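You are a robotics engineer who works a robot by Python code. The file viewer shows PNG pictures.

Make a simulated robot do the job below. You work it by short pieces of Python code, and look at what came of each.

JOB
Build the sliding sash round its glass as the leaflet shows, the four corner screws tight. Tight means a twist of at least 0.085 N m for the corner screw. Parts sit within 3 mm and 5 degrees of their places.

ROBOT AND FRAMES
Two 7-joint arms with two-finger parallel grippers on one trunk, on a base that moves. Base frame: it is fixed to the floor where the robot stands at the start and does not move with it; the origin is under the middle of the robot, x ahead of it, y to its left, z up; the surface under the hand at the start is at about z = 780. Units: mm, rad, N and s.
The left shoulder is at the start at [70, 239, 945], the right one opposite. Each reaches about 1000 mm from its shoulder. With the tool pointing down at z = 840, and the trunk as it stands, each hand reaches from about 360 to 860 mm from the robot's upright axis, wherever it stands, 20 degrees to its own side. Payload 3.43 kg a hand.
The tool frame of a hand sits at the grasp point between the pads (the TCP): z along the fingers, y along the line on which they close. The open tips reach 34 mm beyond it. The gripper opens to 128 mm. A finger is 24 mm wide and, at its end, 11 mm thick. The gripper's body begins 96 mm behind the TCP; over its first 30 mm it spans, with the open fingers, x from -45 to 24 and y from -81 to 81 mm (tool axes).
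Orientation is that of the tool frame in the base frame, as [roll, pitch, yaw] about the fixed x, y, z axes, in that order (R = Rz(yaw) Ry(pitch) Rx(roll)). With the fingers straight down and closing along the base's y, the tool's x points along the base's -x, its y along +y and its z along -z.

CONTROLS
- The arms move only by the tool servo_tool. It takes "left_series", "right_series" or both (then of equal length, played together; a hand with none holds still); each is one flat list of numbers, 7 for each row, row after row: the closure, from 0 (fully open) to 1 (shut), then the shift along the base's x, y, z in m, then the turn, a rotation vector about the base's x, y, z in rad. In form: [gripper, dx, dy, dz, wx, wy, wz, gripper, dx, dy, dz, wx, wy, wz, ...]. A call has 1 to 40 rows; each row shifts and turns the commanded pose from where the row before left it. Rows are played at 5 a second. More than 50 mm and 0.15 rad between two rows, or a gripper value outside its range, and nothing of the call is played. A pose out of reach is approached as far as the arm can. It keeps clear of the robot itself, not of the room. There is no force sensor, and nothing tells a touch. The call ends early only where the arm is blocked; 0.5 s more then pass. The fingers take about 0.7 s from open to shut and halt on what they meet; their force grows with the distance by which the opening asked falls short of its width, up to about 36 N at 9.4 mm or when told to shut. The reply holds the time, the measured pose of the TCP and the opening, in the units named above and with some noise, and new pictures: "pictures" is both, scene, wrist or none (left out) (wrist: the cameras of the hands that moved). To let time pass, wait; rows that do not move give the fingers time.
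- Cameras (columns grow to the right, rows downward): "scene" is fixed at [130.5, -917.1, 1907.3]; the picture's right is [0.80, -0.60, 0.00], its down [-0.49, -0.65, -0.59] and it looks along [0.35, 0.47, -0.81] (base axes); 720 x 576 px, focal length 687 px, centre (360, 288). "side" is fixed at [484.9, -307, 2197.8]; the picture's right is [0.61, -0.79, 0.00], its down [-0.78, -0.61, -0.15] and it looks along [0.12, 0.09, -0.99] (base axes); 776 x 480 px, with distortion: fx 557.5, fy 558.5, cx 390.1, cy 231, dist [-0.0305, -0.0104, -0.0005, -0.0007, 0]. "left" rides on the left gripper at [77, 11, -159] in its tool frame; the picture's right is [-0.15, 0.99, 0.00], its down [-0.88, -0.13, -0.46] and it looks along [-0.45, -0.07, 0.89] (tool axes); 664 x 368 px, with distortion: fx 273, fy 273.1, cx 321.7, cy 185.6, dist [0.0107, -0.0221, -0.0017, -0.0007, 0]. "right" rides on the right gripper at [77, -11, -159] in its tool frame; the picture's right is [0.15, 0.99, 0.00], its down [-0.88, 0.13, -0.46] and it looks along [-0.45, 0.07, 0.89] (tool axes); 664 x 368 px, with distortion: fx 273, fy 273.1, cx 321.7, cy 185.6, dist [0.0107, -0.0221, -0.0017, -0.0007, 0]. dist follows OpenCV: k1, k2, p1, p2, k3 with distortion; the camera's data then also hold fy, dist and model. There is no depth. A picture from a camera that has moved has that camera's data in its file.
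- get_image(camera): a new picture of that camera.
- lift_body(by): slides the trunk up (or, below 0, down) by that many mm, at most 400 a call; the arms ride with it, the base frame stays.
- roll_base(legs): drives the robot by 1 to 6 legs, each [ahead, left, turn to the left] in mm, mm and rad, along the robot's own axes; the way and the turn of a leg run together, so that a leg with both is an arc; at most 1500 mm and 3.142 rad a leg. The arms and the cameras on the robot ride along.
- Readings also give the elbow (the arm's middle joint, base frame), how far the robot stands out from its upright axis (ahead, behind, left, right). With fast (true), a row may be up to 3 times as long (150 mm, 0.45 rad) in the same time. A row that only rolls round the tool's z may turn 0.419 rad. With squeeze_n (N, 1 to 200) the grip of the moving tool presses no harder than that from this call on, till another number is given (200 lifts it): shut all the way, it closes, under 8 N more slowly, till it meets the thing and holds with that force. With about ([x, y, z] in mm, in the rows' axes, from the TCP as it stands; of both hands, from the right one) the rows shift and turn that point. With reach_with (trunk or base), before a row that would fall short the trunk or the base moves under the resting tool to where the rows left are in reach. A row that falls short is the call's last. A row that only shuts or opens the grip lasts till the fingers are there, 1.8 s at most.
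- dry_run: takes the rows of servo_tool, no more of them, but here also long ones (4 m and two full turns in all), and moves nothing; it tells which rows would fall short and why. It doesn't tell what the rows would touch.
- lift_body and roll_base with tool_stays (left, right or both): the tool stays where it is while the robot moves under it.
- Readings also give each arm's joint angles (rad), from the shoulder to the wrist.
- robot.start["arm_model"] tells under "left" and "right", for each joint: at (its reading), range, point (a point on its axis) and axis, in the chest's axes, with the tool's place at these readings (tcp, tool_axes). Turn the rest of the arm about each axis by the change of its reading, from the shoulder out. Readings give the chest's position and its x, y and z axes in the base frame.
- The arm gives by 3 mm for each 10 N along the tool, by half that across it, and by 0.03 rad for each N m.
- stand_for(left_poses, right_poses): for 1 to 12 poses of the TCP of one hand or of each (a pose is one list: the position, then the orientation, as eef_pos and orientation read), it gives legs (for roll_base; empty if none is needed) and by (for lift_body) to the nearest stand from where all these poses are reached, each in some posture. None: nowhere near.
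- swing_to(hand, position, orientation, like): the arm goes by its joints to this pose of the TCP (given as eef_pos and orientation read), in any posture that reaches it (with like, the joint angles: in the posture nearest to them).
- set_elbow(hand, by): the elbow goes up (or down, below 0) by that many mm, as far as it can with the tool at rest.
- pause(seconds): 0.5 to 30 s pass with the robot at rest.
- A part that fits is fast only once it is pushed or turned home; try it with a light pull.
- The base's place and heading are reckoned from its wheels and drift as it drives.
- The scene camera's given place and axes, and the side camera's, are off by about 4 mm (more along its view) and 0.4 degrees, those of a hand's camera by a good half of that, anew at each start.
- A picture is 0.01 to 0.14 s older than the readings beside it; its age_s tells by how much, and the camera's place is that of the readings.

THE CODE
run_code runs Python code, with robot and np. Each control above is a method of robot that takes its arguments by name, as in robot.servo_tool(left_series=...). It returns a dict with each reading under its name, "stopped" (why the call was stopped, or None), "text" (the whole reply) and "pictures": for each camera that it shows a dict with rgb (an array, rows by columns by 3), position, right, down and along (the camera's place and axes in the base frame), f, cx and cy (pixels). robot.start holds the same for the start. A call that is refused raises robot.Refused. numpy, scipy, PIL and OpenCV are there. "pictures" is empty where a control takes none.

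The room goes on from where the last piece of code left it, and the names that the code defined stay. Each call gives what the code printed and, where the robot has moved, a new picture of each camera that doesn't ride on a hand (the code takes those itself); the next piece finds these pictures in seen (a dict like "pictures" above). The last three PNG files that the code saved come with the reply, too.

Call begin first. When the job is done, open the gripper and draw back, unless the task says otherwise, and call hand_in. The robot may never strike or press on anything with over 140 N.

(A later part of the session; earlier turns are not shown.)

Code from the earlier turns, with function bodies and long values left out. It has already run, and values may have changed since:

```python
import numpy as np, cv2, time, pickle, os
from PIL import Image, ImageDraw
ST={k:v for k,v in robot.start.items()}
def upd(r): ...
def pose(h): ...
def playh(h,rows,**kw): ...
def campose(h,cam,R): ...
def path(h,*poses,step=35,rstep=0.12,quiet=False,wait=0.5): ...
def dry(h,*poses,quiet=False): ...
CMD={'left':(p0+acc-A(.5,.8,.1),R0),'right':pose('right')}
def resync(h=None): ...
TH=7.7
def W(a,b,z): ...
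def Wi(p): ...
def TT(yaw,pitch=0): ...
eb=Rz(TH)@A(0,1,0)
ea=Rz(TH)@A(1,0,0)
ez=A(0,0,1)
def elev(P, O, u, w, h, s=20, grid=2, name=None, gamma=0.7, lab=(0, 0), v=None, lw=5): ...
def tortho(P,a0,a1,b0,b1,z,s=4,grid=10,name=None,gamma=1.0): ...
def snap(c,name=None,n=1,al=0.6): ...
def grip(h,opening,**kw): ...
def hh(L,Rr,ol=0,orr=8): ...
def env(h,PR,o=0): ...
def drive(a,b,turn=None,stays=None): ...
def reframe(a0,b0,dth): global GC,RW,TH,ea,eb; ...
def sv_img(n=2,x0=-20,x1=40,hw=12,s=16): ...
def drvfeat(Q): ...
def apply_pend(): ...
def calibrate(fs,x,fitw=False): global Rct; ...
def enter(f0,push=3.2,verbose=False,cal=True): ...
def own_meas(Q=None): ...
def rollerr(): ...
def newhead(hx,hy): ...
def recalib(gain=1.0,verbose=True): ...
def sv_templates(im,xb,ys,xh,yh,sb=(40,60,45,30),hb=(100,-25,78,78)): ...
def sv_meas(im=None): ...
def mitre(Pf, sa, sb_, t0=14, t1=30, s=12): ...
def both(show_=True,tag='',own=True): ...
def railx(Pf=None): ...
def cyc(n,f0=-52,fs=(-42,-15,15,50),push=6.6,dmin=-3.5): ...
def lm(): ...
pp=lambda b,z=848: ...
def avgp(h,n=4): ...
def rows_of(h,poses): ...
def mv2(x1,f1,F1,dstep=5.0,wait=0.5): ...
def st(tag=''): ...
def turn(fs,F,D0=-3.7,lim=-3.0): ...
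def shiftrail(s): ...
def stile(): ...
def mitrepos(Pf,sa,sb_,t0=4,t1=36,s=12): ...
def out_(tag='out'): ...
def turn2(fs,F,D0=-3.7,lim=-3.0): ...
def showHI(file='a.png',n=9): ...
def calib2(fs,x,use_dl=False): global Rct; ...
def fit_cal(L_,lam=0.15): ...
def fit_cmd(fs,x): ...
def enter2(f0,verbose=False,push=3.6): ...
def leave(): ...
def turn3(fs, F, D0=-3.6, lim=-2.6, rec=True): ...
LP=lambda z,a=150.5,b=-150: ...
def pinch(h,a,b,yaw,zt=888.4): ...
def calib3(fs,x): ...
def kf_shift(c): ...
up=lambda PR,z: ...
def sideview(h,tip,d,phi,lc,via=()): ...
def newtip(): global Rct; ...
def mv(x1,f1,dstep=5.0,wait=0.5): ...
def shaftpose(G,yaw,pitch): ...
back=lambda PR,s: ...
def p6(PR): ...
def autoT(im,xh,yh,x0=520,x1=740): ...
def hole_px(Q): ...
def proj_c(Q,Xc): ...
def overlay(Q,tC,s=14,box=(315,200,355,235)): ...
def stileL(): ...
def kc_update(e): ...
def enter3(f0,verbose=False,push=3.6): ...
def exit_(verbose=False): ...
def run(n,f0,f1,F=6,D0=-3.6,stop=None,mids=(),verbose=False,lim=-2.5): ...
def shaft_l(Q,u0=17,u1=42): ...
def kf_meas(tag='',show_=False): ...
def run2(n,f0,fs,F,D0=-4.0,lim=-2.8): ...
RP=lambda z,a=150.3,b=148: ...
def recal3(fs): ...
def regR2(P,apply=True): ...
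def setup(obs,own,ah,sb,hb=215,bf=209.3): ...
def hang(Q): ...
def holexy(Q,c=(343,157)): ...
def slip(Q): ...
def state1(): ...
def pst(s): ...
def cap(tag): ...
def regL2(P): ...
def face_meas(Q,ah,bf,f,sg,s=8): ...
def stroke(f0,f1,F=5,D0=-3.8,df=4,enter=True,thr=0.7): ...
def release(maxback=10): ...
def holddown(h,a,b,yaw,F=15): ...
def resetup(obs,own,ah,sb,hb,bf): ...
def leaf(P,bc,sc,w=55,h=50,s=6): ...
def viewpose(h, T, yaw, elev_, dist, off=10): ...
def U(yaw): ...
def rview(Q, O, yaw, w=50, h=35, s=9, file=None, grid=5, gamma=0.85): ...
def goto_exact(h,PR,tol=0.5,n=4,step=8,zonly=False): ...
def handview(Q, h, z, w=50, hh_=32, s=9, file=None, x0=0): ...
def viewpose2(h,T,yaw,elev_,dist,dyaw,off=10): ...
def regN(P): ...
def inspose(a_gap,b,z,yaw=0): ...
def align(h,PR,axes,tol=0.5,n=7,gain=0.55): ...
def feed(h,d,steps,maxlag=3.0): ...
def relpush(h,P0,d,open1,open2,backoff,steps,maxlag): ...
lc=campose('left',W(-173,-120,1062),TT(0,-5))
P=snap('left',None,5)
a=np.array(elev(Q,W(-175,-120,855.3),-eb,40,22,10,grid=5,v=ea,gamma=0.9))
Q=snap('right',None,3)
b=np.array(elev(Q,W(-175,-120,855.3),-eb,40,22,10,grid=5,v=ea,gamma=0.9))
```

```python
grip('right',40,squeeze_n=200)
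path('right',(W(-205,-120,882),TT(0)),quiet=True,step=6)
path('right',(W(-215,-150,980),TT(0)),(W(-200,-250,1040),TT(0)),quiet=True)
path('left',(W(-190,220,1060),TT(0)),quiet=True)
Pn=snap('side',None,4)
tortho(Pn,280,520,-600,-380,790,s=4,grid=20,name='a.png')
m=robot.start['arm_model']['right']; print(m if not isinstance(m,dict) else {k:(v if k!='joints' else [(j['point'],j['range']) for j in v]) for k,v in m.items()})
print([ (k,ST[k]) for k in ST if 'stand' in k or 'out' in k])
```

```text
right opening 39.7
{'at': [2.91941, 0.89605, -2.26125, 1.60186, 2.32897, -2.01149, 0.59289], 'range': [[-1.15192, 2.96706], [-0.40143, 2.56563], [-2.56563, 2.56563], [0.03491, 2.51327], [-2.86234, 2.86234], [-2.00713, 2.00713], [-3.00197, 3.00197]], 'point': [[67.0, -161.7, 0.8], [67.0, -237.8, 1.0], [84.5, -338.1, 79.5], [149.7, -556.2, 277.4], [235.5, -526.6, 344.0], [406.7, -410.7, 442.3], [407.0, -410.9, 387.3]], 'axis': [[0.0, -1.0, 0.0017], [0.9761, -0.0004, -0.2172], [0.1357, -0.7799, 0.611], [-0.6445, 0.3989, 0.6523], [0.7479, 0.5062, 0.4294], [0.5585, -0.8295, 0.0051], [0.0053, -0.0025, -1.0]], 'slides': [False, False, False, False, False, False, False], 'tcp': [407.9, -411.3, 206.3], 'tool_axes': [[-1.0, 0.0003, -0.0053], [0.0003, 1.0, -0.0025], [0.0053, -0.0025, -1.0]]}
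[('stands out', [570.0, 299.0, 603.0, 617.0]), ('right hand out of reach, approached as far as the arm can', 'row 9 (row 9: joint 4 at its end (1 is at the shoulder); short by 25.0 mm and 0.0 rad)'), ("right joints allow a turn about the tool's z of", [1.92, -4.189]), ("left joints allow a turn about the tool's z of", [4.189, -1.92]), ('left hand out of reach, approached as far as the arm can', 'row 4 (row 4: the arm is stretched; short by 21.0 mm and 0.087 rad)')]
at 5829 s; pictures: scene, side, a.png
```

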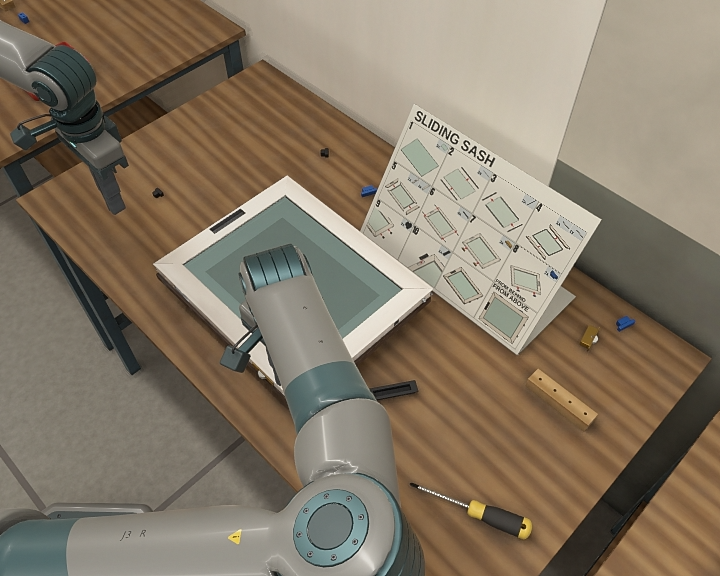

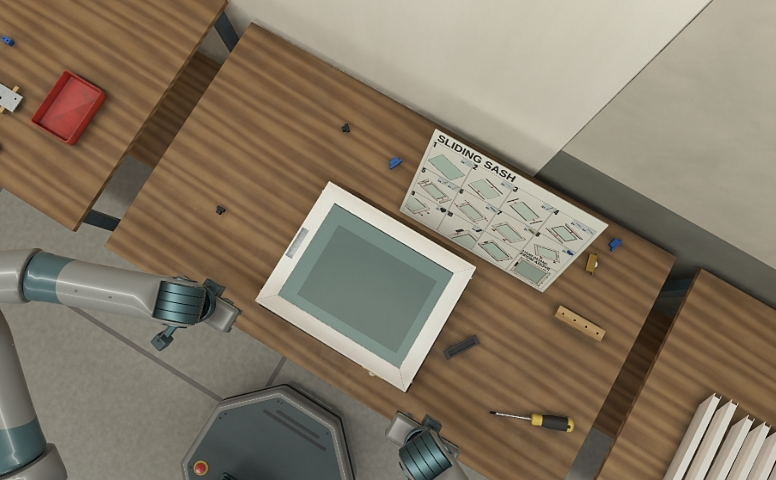

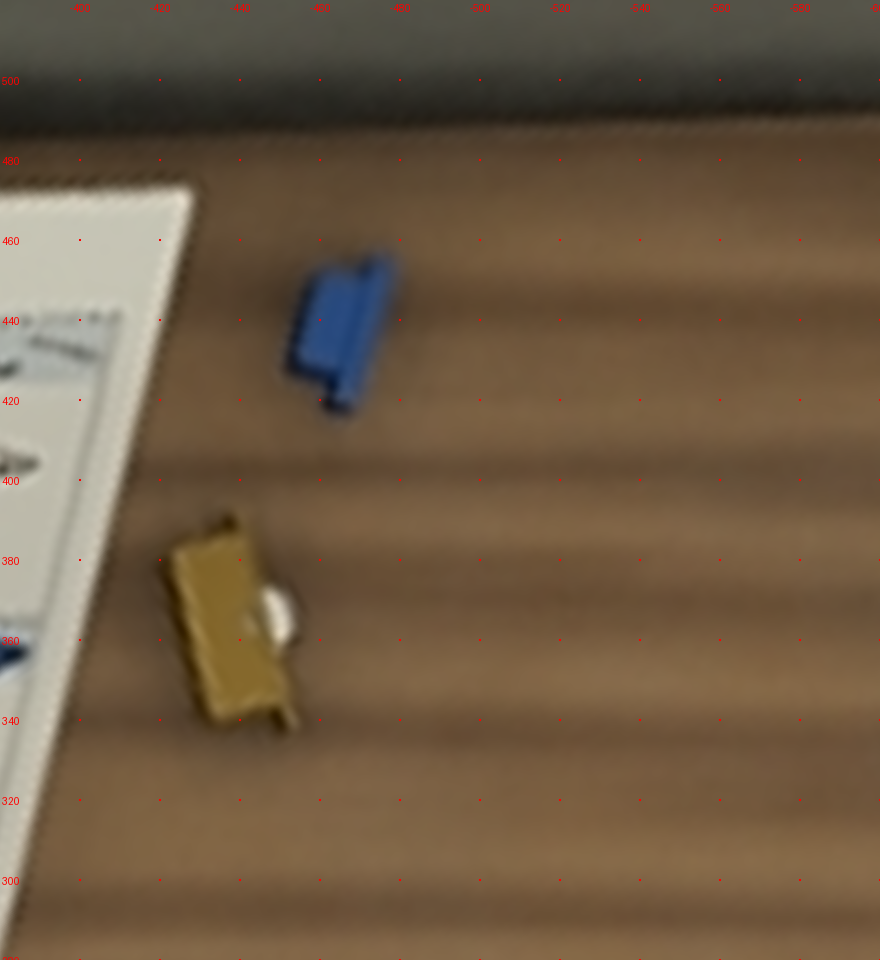

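```python
path('right',(W(-200,-260,1120),TT(0)),quiet=True); path('left',(W(-210,220,1130),TT(0)),quiet=True)
r=upd(robot.lift_body(by=float(1120-ST['chest position'][2]))); resync()
drive(-720,-380); drive(-540,-380,turn=30)
print(ST['chest position'],ST['stands out'])
v1=(W(200,-520,960),TT(60,10)); v2=(W(300,-520,900),TT(107,0)); gp=(W(344,-471,816),TT(107))
print(dry('right',(W(50,-480,1000),TT(40)),v1,v2,up(gp,30),gp))
```

```text
drive None [-719.8 -368.9   -0.8] L [-213. -155. 1022.] R [-204. -633. 1015.]
drive None [-538.3 -385.4   29.2] L [-210.   58. 1021.] R [  40. -349. 1016.]
[3.9, -672.0, 1121.4] [570.0, 299.0, 606.0, 619.0]
9 rows: every row is in reach
True
at 5842 s; pictures: scene, side
```

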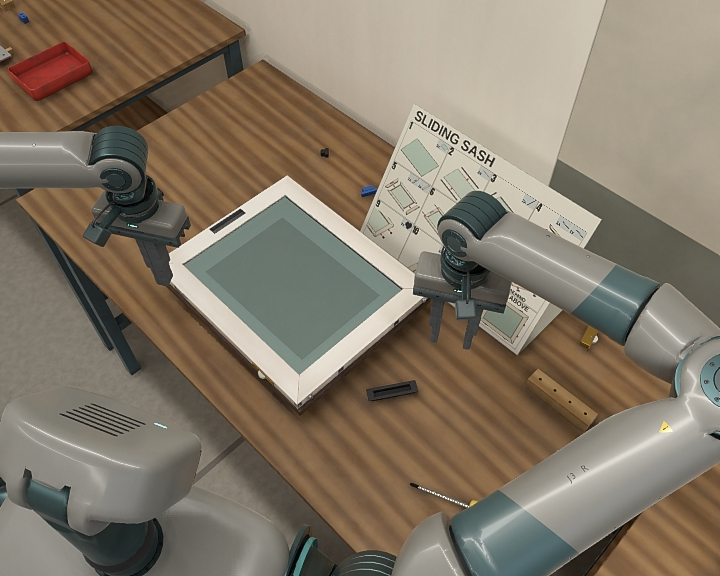

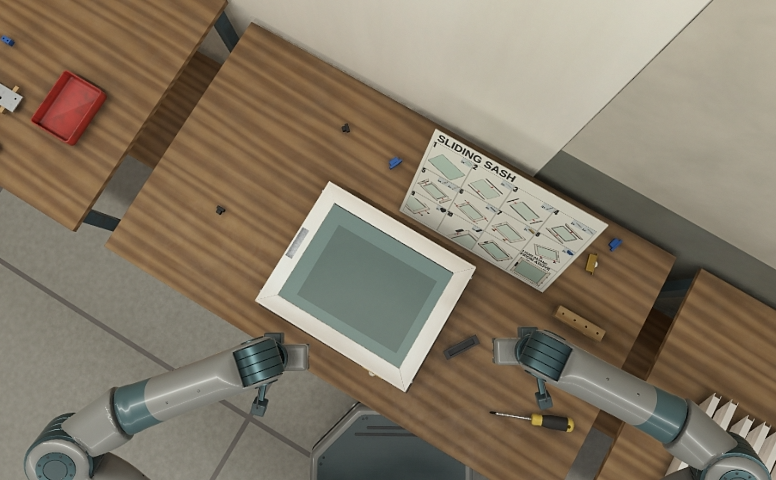

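```python
grip('right',72)
vv=(W(270,-520,930),TT(10,12))
print(dry('right',(W(100,-500,1000),TT(20)),vv))
path('right',(W(100,-500,1000),TT(20)),vv,quiet=True)
Q=snap('right',None,4); Qfar=Q
tortho(Q,200,520,-620,-360,786,s=3.4,grid=20,name='a.png')
Image.fromarray(Q['rgb']).resize((1328,736),Image.BICUBIC).save('b.png'); print(Wi(Q['position']))
```

```text
right opening 71.8
4 rows: every row is in reach
True
[ 165.748 -547.482 1074.055]
at 5848 s; pictures: scene, side, a.png, b.png
```

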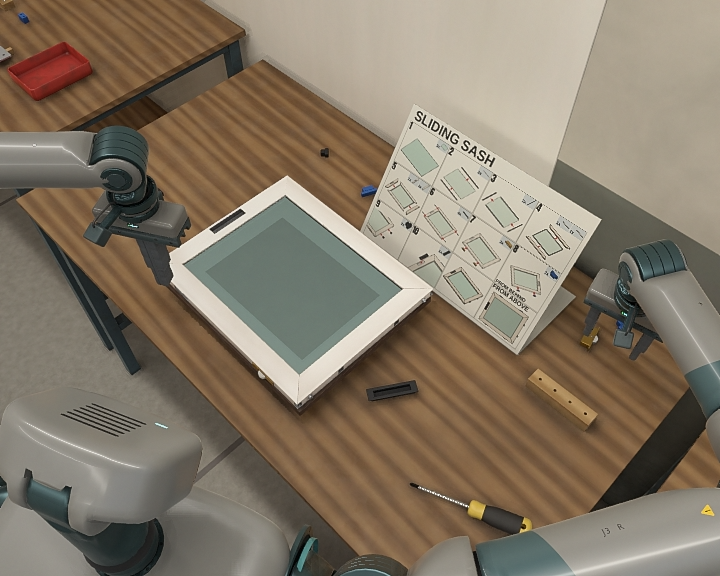

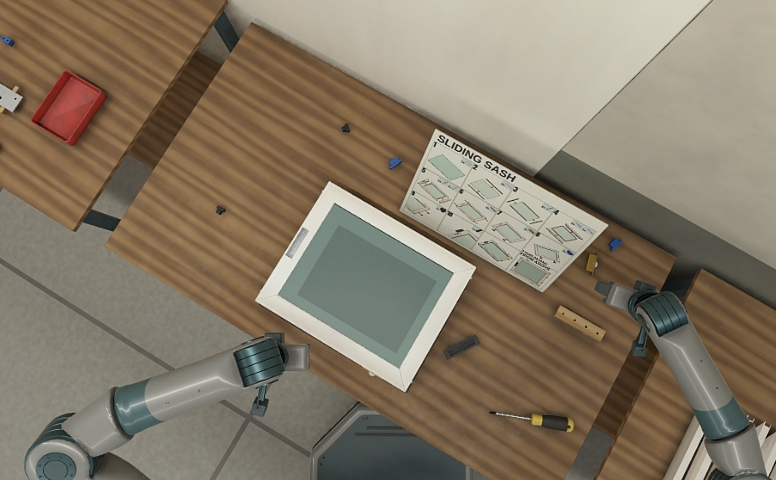

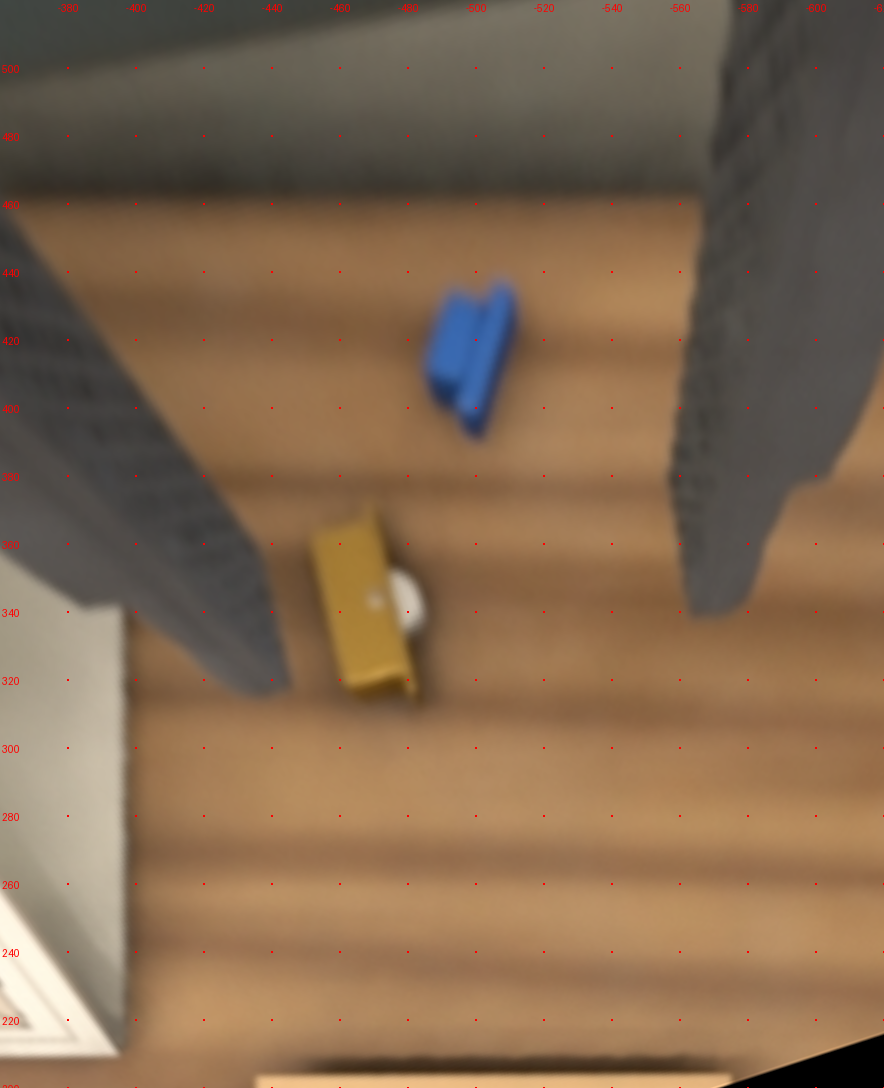

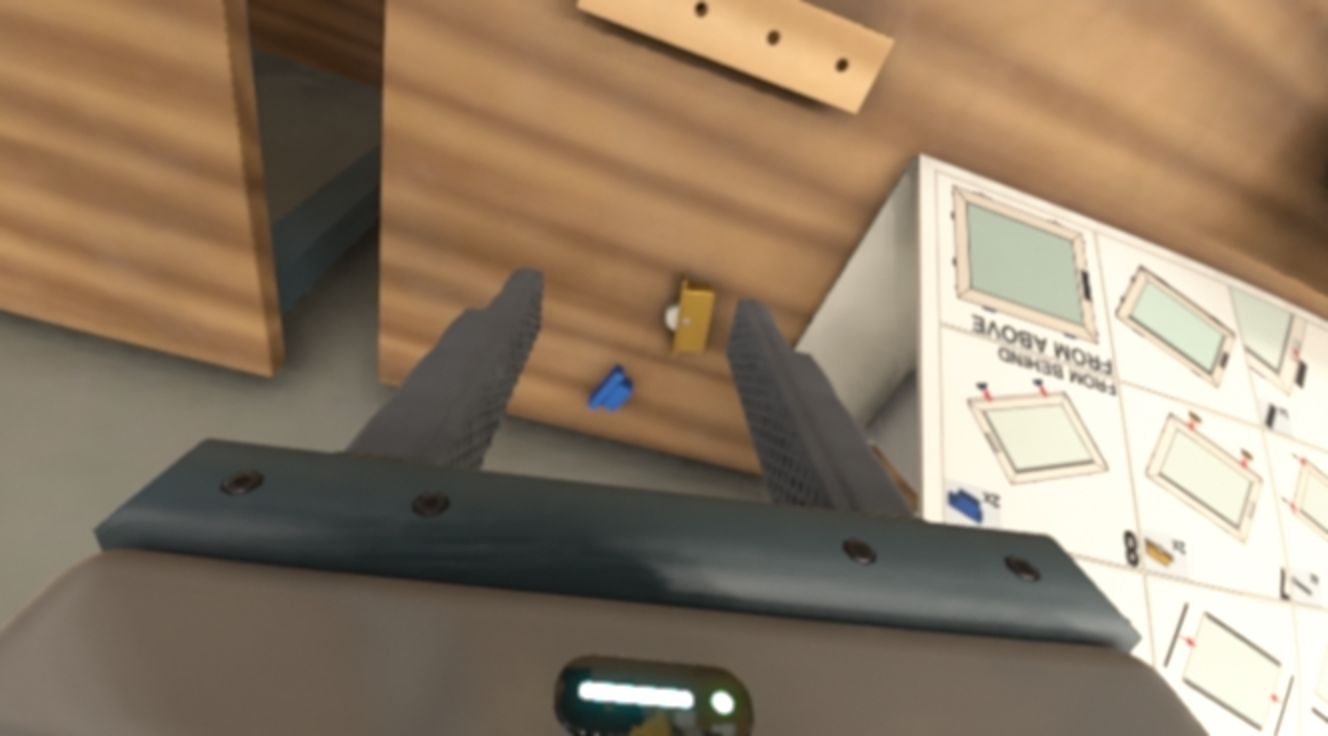

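```python
grip('right',68)
FC=W(340,-476.7,0); yw=103.5
gp=(FC-U(yw)*9.5+ez*815.8,TT(yw))
vs=[(W(270,-545,920),TT(50,5)),(W(290,-540,900),TT(yw)),up(gp,50)]
print(dry('right',*vs,gp))
path('right',*vs,quiet=True); path('right',up(gp,22),quiet=True,step=12)
Q=snap('right',None,4); print(avgp('right',2),Wi(gp[0]))
rview(Q,FC+ez*792,yw,w=65,file='a.png',s=8)
```

```text
right opening 67.6
7 rows: every row is in reach
True
[ 342.08 -485.33  837.35] [ 342.218 -485.938  815.8  ]
at 5856 s; pictures: scene, side, a.png
```

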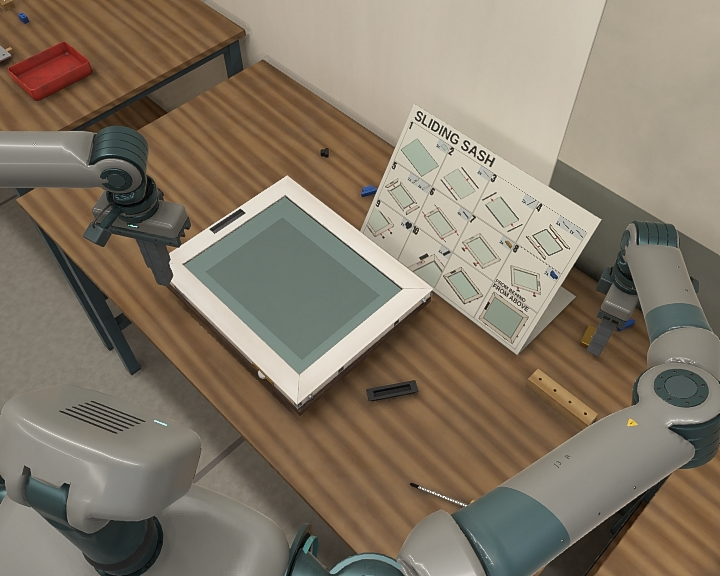

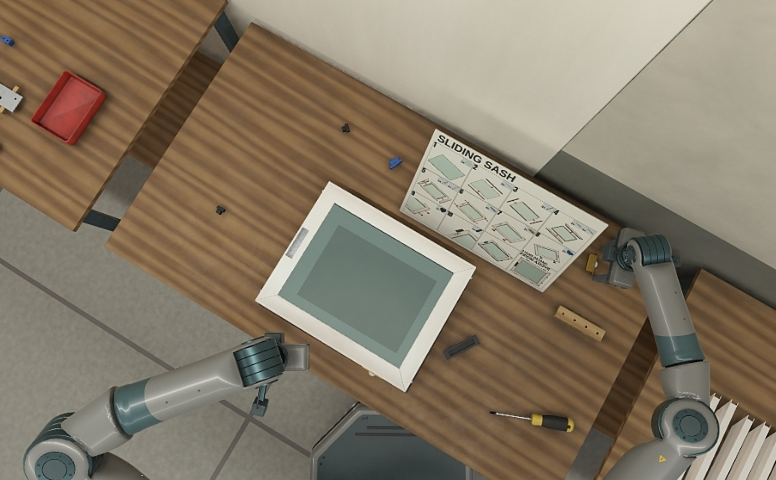

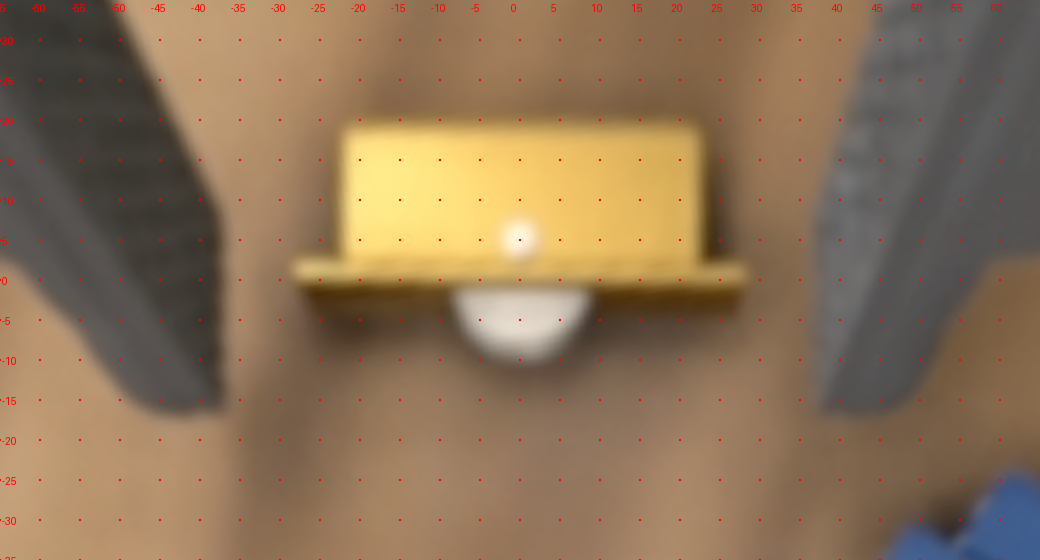

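```python
FC=FC+U(yw)*0.9; yw=103.0; rt=np.cross(U(yw),ez)
gp=(FC-U(yw)*9.0+ez*816.0,TT(yw))
path('right',up(gp,8),quiet=True,step=8)
align('right',gp,[1,2],tol=0.7,n=5)
for o in (62,57,52,0): grip('right',o)
print(avgp('right',2))
Q=snap('right',None,4); handview(Q,'right',24.5,file='a.png')
```

```text
right at [ 342.27 -484.54  816.1 ] err [0.46 0.05 0.1 ] 1
right opening 61.4
right opening 56.7
right opening 54.8
right opening 55.1
[ 341.21 -484.03  815.9 ]
at 5870 s; pictures: scene, side, a.png
```

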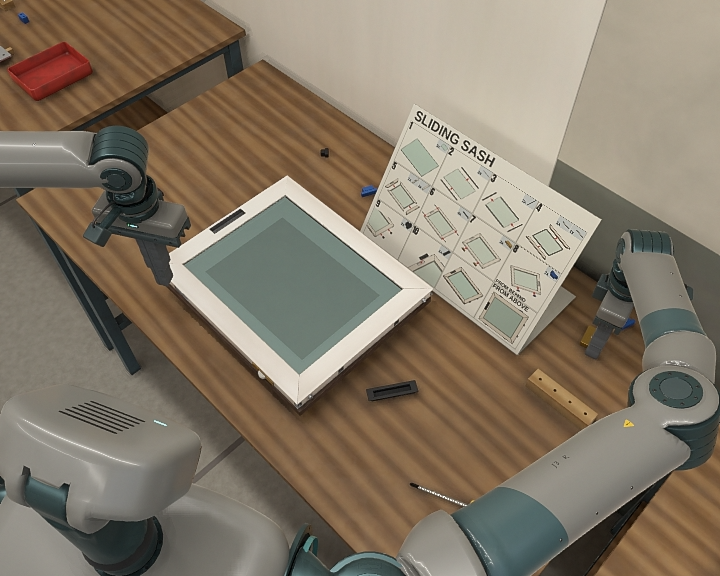

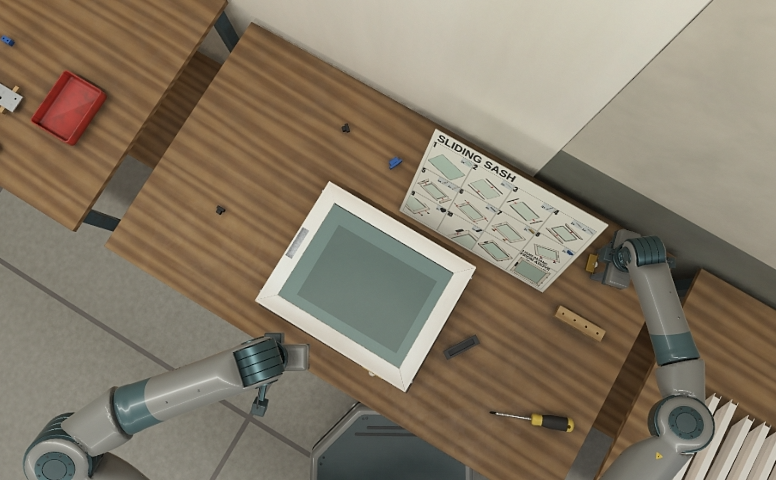

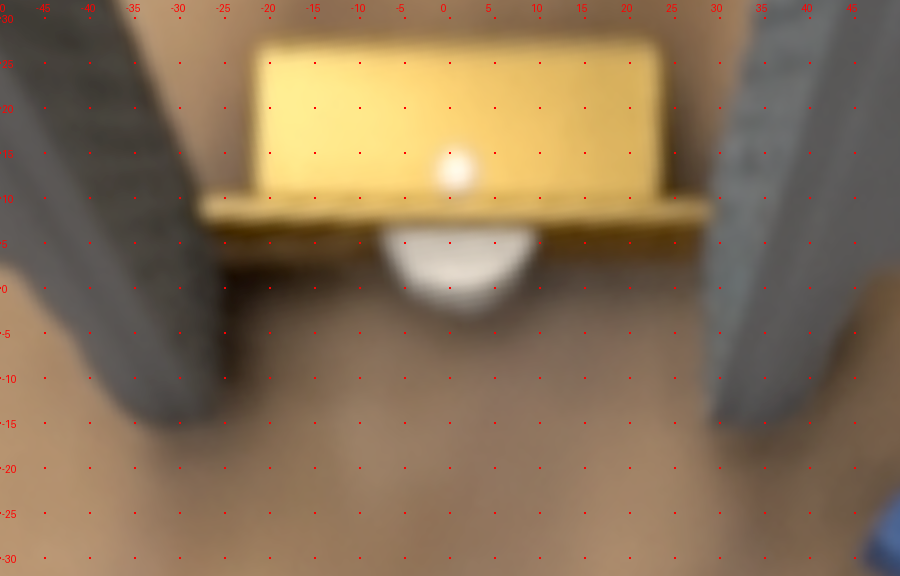

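```python
PART=dict(nose=28.2,zc=29.9)
path('right',up(CMD['right'],20),quiet=True,step=8)
path('right',(W(290,-540,900),TT(103)),(W(250,-545,930),TT(60,0)),(W(100,-480,1000),TT(30)),(W(40,-350,1010),TT(30)),quiet=True)
r=upd(robot.lift_body(by=float(1200-ST['chest position'][2]))); resync()
x,y,t=ST['robot x, y, heading']; upd(robot.roll_base(legs=[[0.,0.,float(np.radians(TH)-t)]])); resync()
drive(-700,-380); drive(-700,150,turn=0)
path('right',(W(-200,-230,1060),TT(0)),quiet=True)
path('left',campose('left',W(-160,0,1200),TT(0,-12)),quiet=True)
P=snap('left',None,3)
c,bR,bL=regN(P)
tortho(P,-220,0,-260,260,858.2,s=2.2,grid=20,name='a.png')
```

```text
drive None [-696.2 -376.7    0.7] L [-198. -148. 1104.] R [-178. -627. 1092.]
drive None [-704.5  160.9    0.5] L [-205.  387. 1104.] R [-188.  -91. 1091.]
[   0.009 -175.022] 0.13423496259407705 [-206.205 -206.32  -206.765] [214.141 213.701 213.844]
at 5893 s; pictures: scene, side, a.png
```

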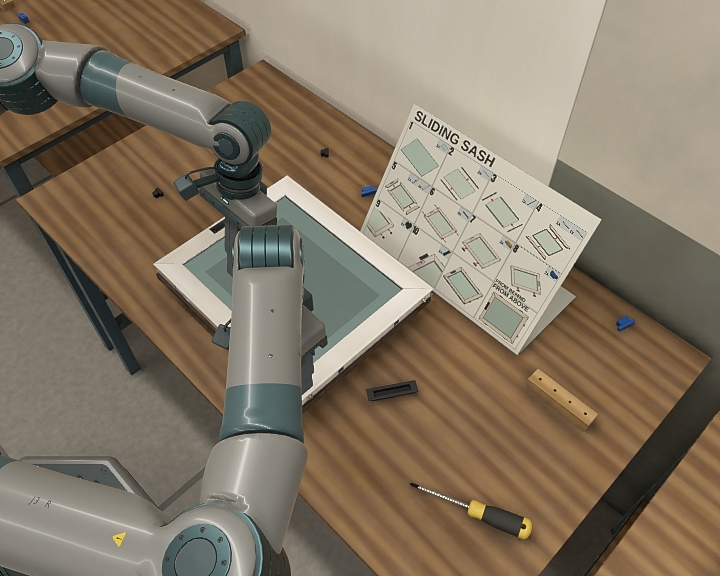

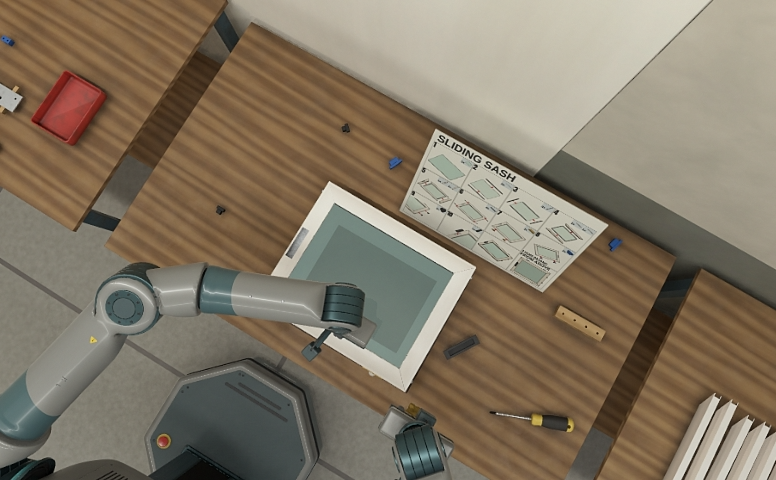

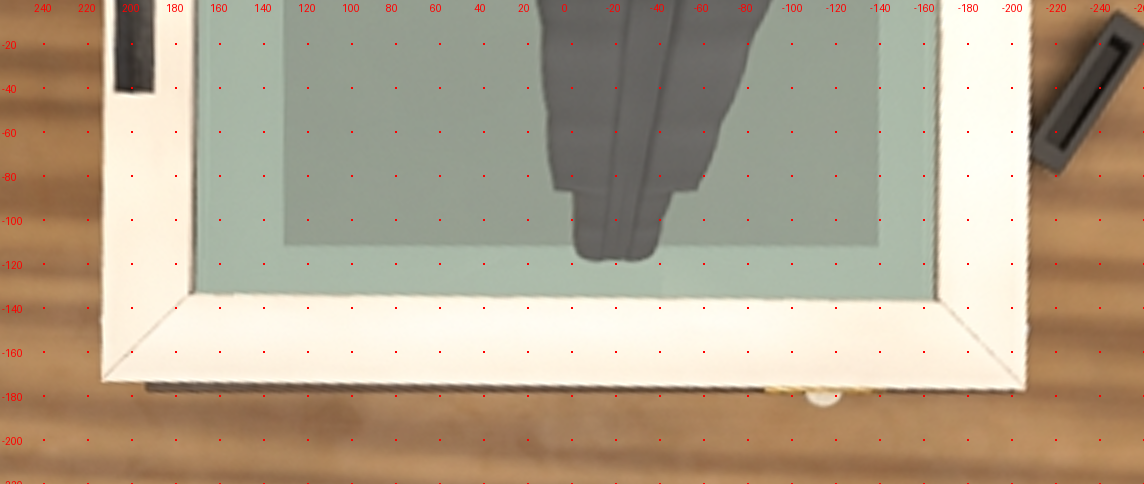

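```python
dth=-np.degrees(c[0]); reframe(c[1]+170.2,(bR+bL)/2+160*np.radians(dth),dth)
c,bR,bL=regN(P)
hl=(W(72,189,905),TT(0)); ip=inspose(12,120,849.5)
print(hh(hl,ip,0,55),dry('left',up(hl,80),hl),dry('right',up(ip,100),ip))
path('left',up(hl,80),hl,quiet=True)
holddown('left',72,189,0,F=30)
path('right',up(ip,100),up(ip,10),quiet=True); p=align('right',ip,[1,2],tol=1.0,n=3)
Q=snap('right',None,4)
a=np.array(elev(Q,W(-170,120,849.5),-eb,40,20,10,grid=5,gamma=0.9)); b=np.array(elev(Q,W(-190,120,855.3),-eb,40,30,10,grid=5,v=ea,gamma=0.9))
Image.fromarray(np.vstack([a,b])).save('a.png')
```

```text
GC [ 486.926 -234.398    0.   ] TH 5.556968370958769
[   0.    -170.195] 0.12501816106342092 [-209.866 -209.923 -210.017] [210.384 210.163 210.08 ]
4 rows: every row is in reach
5 rows: right hand would fall short: row 3, 4, 5 (row 3: the arm would meet the other arm; short by 77.0 mm and 0.0 rad; another posture of the arm reaches the last pose; with reach_with the robot looks for a place from which the rows are in reach)
127.2 True False
897.0 [ 71.48 186.55 897.3 ]
894.5 [ 70.89 188.32 894.2 ]
892.0 [ 72.73 189.14 892.8 ]
889.5 [ 72.93 189.12 892.7 ]
888.0 [ 72.93 189.12 892.7 ]
886.5 [ 72.93 189.12 892.7 ]
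885.0 [ 72.93 189.12 892.7 ]
883.5 [ 72.93 189.12 892.7 ]
882.0 [ 72.92 189.02 892.7 ]
right at [-209.07  119.2   879.  ] err [ 1.13 -0.8  -0.4 ] 0
at 5921 s; pictures: scene, side, a.png
```

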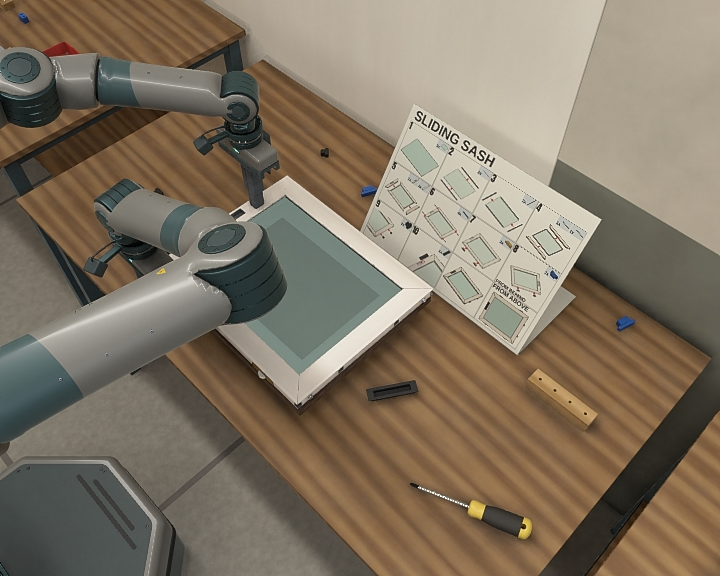

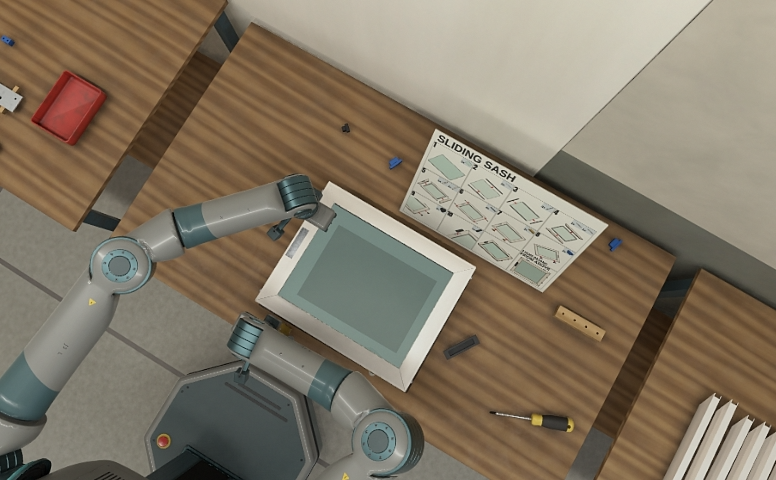

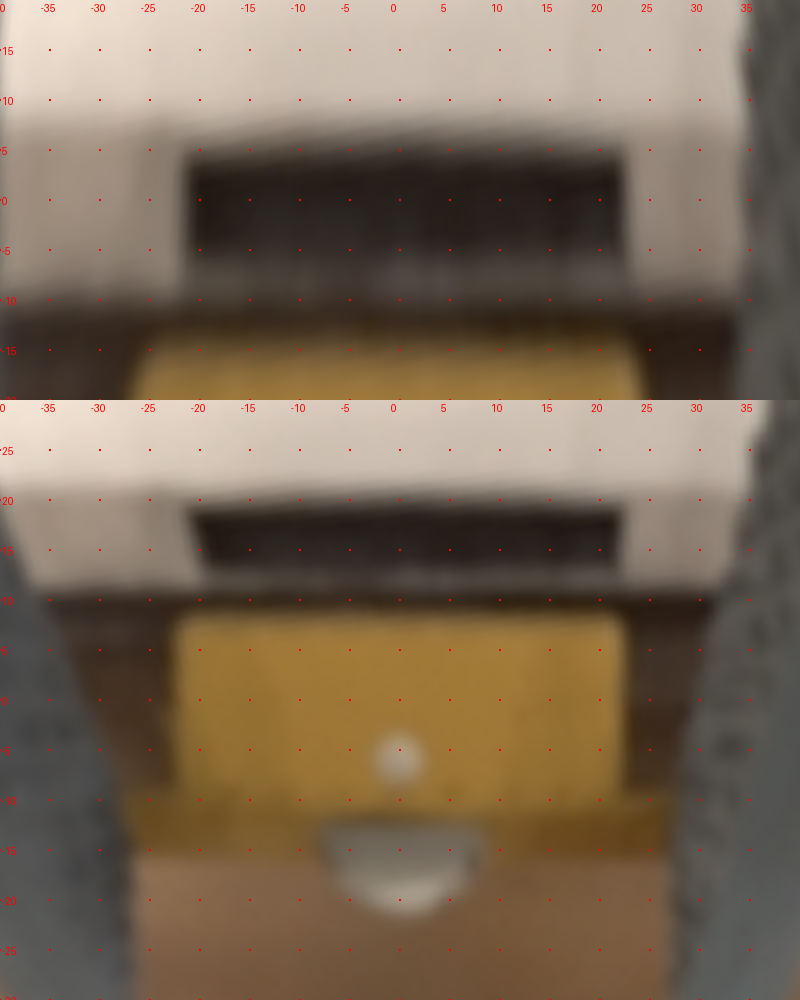

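```python
align('right',inspose(3.5,118.8,849.5),[1,2],tol=0.6)
ok=feed('right',ea,[6,3,4],maxlag=2.0)
Q=snap('right',None,4)
elev(Q,W(-175,120,855.3),-eb,40,25,10,grid=5,v=ea,gamma=0.9,name='a.png')
```

```text
right at [-200.72  118.19  878.6 ] err [ 0.98 -0.61 -0.8 ] 6
feed 6 [-195.75  118.71  878.5 ] lag 0.5 55.1
feed 3 [-191.97  119.35  878.3 ] lag -0.2 55.1
feed 4 [-188.27  118.18  879.7 ] lag 0.1 55.1
at 5943 s; pictures: scene, side, a.png
```

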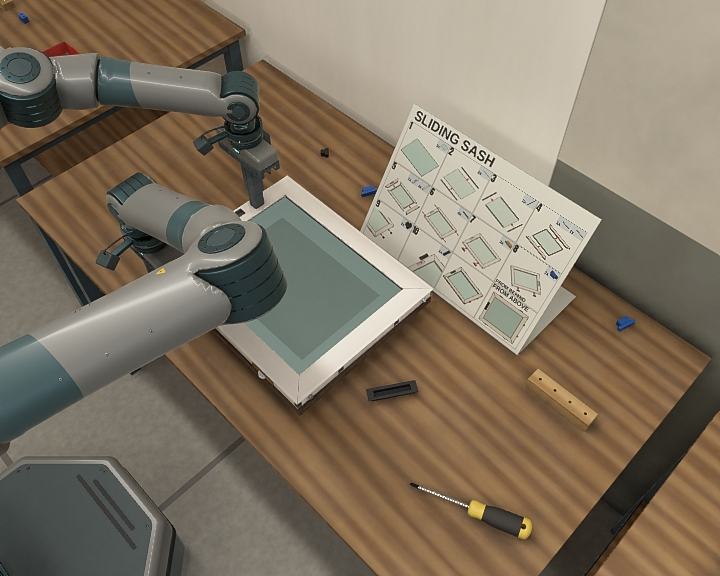

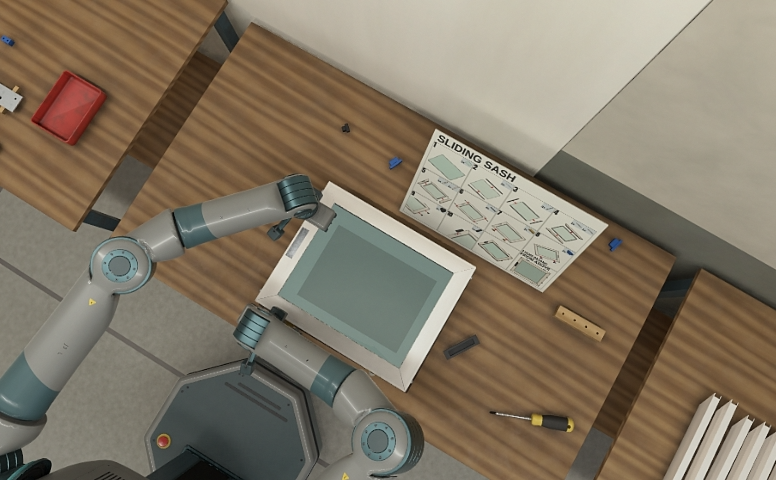

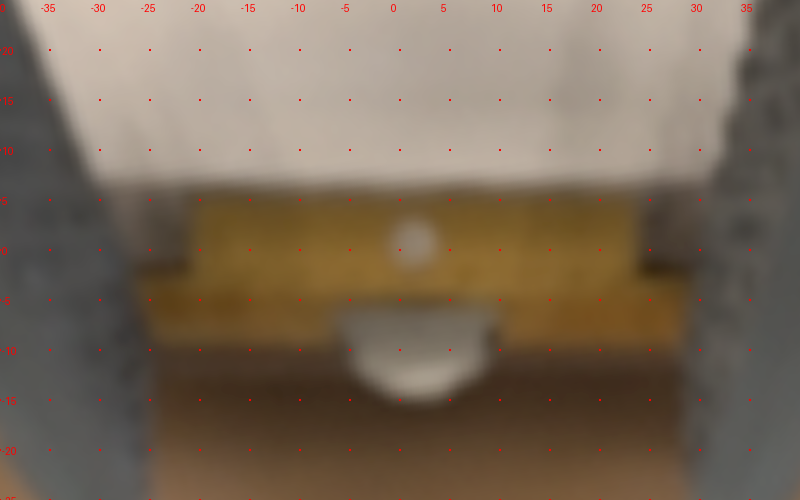

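```python
feed('right',ea,[2.5,1.8],maxlag=1.8)
grip('right',60); grip('right',66)
path('right',(W(-198,118.8,879.3),TT(0)),quiet=True,step=4)
grip('right',25)
print(avgp('right',2))
feed('right',ea,[8,3,2,2,2,1.5,1.5,1.5],maxlag=4.0)
Q=snap('right',None,4); b=np.array(elev(Q,W(-175,120,855.3),-eb,40,25,10,grid=5,v=ea,gamma=0.9)); print(avgp('left',1))
path('right',(W(-205,119,880),TT(0)),quiet=True,step=6)
grip('right',66)
Q=snap('right',None,4); a=np.array(elev(Q,W(-175,120,855.3),-eb,40,25,10,grid=5,v=ea,gamma=0.9))
Image.fromarray(np.vstack([b,a])).save('a.png')
```

```text
feed 2.5 [-186.8   118.24  878.1 ] lag 1.0 55.1
feed 1.8 [-185.41  118.61  878.4 ] lag 1.5 55.1
right opening 59.8
right opening 65.8
right opening 25.0
[-197.82  117.1   880.  ]
feed 8 [-189.54  116.5   879.8 ] lag -0.5 25.0
feed 3 [-187.39  116.89  879.1 ] lag 0.4 25.0
feed 2 [-185.76  116.03  879.6 ] lag 0.8 25.0
feed 2 [-185.17  115.97  880.4 ] lag 2.2 24.9
feed 2 [-184.84  116.24  880.7 ] lag 3.8 24.9
feed 1.5 [-184.73  116.33  880.8 ] lag 5.2 24.9
[ 73.   188.82 892.6 ]
right opening 65.7
at 5973 s; pictures: scene, side, a.png
```

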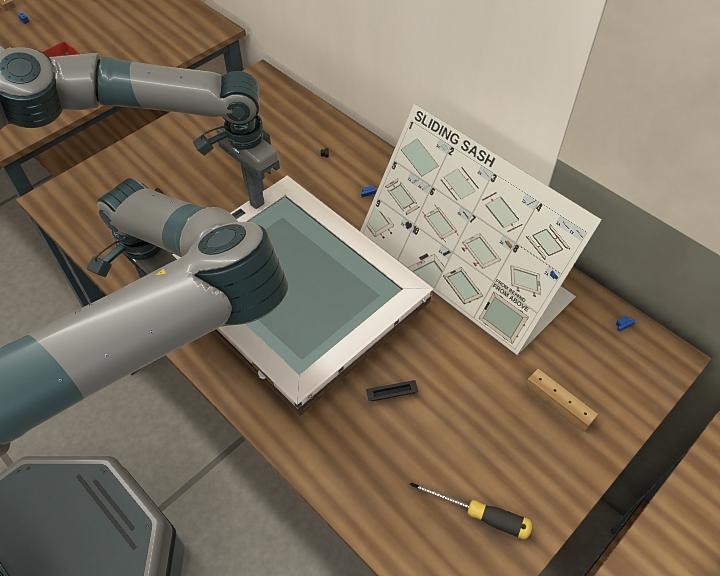

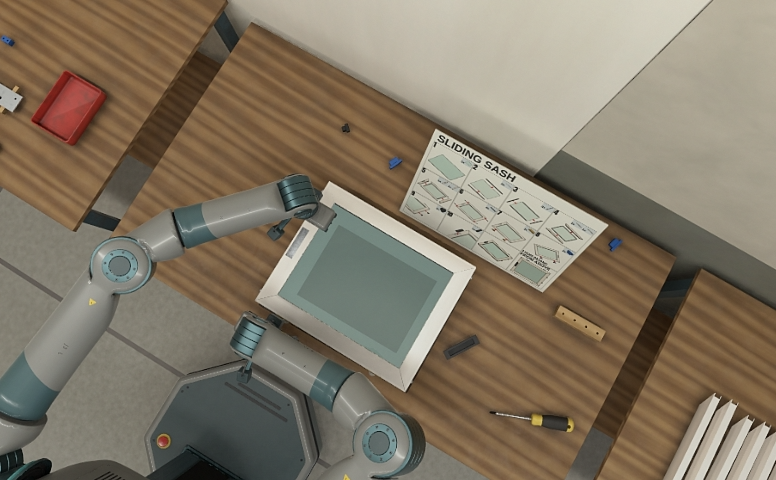

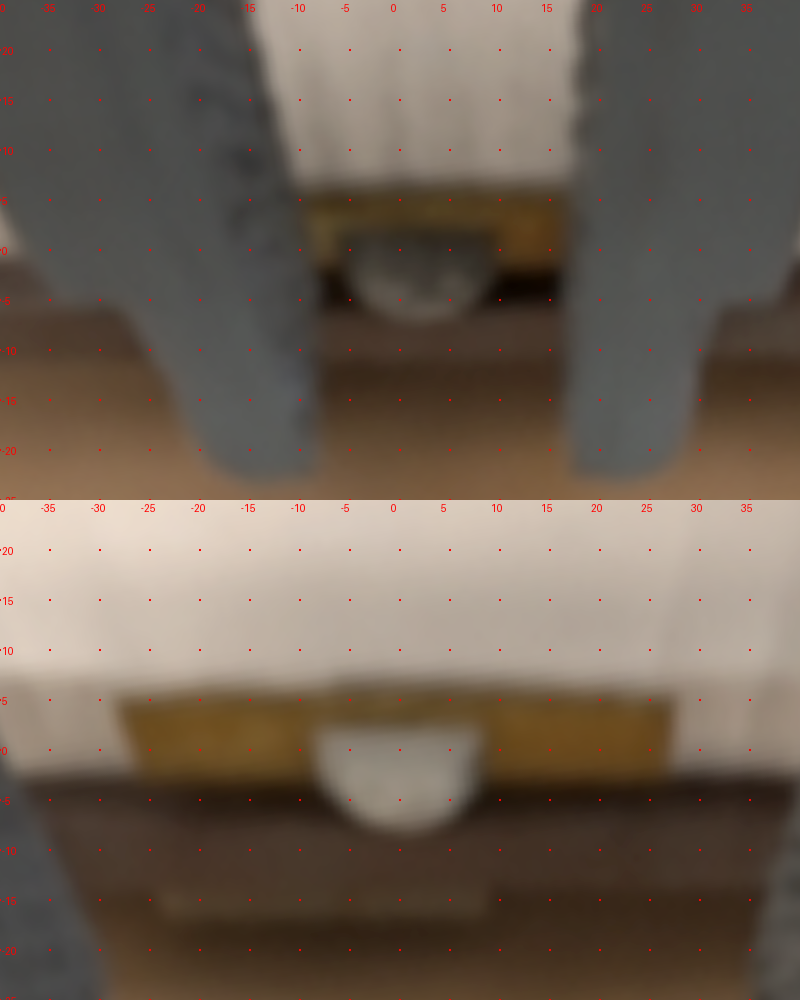

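```python
path('right',(W(-190,119.5,879.3),TT(0)),quiet=True,step=6)
for k in range(8):
    feed('right',ea,[2 if k<3 else 1],maxlag=9)
    if avgp('right',1)[0]>-182.8 or (CMD['right'][0]-pose('right')[0])@ea>1.8: break
grip('right',59); r=grip('right',0,squeeze_n=3); print(avgp('right',1))
playh('right',[[1,*(-ea*0.001),0,0,0]]*6,squeeze_n=3); upd(robot.pause(seconds=0.3))
print(avgp('right',1),ST['right_opening'])
grip('right',50,squeeze_n=200)
path('right',(W(-205,119,882),TT(0)),quiet=True,step=6)
path('right',(W(-215,90,980),TT(0)),(W(-200,-150,1040),TT(0)),quiet=True)
path('left',up(CMD['left'],16),quiet=True,step=6); path('left',up(CMD['left'],50),quiet=True)
lc=campose('left',W(-172,120,1068),TT(0,-5))
path('left',up(lc,40),lc,quiet=True); P=snap('left',None,5)
elev(P,W(-175,120,856),-eb,40,18,14,grid=5,v=ea,gamma=0.8,name='a.png')
```

```text
feed 2 [-187.92  116.54  880.3 ] lag -0.1 65.7
feed 2 [-186.42  116.5   880.4 ] lag 0.4 65.7
feed 2 [-184.03  117.32  878.4 ] lag 0.0 65.7
feed 1 [-184.03  117.27  878.4 ] lag 1.0 65.7
feed 1 [-181.69  117.64  880.2 ] lag -0.3 65.7
right opening 58.9
right opening 56.0
[-182.16  117.99  880.2 ]
Traceback (most recent call last):
  File "code492", line 6, in <module>
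    playh('right',[[1,*(-ea*0.001),0,0,0]]*6,squeeze_n=3); upd(robot.pause(seconds=0.3))
                                                               ~~~~~~~~~~~^^^^^^^^^^^^^
Refused: 0.3 is not a number from 0.5 to 30
at 5993 s; pictures: scene, side
```

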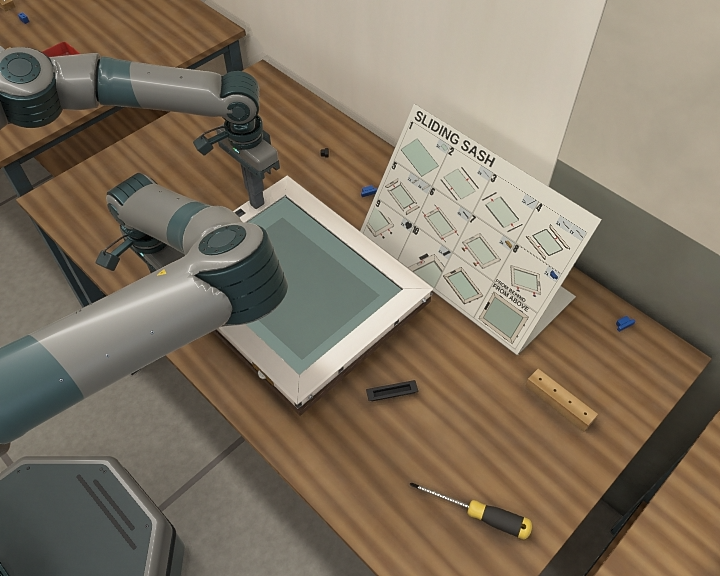

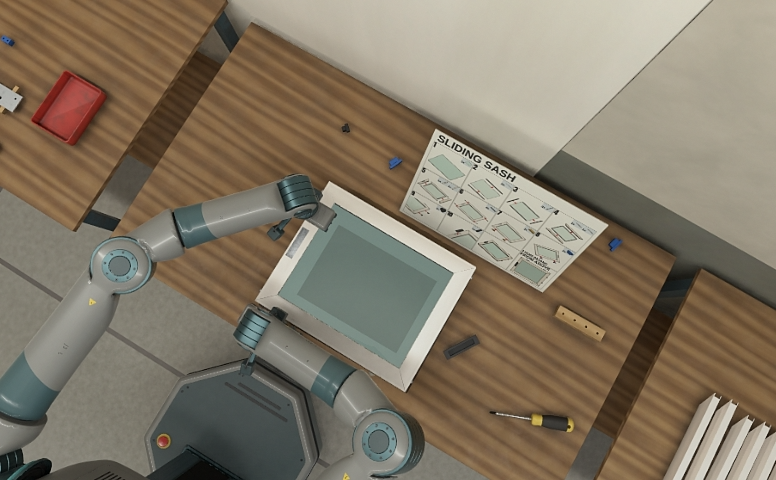

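```python
print(avgp('right',1),ST['right_opening'])
grip('right',64,squeeze_n=200)
path('right',(W(-205,119,882),TT(0)),quiet=True,step=6)
path('right',(W(-215,90,980),TT(0)),(W(-200,-150,1040),TT(0)),quiet=True)
path('left',up(CMD['left'],16),quiet=True,step=6); path('left',up(CMD['left'],50),quiet=True)
lc=campose('left',W(-172,120,1068),TT(0,-5))
path('left',up(lc,40),lc,quiet=True); P=snap('left',None,5)
elev(P,W(-175,120,856),-eb,40,18,14,grid=5,v=ea,gamma=0.8,name='a.png')
```

```text
[-190.92  117.74  878.9 ] 0.1
right opening 63.6
at 6009 s; pictures: scene, side, a.png
```

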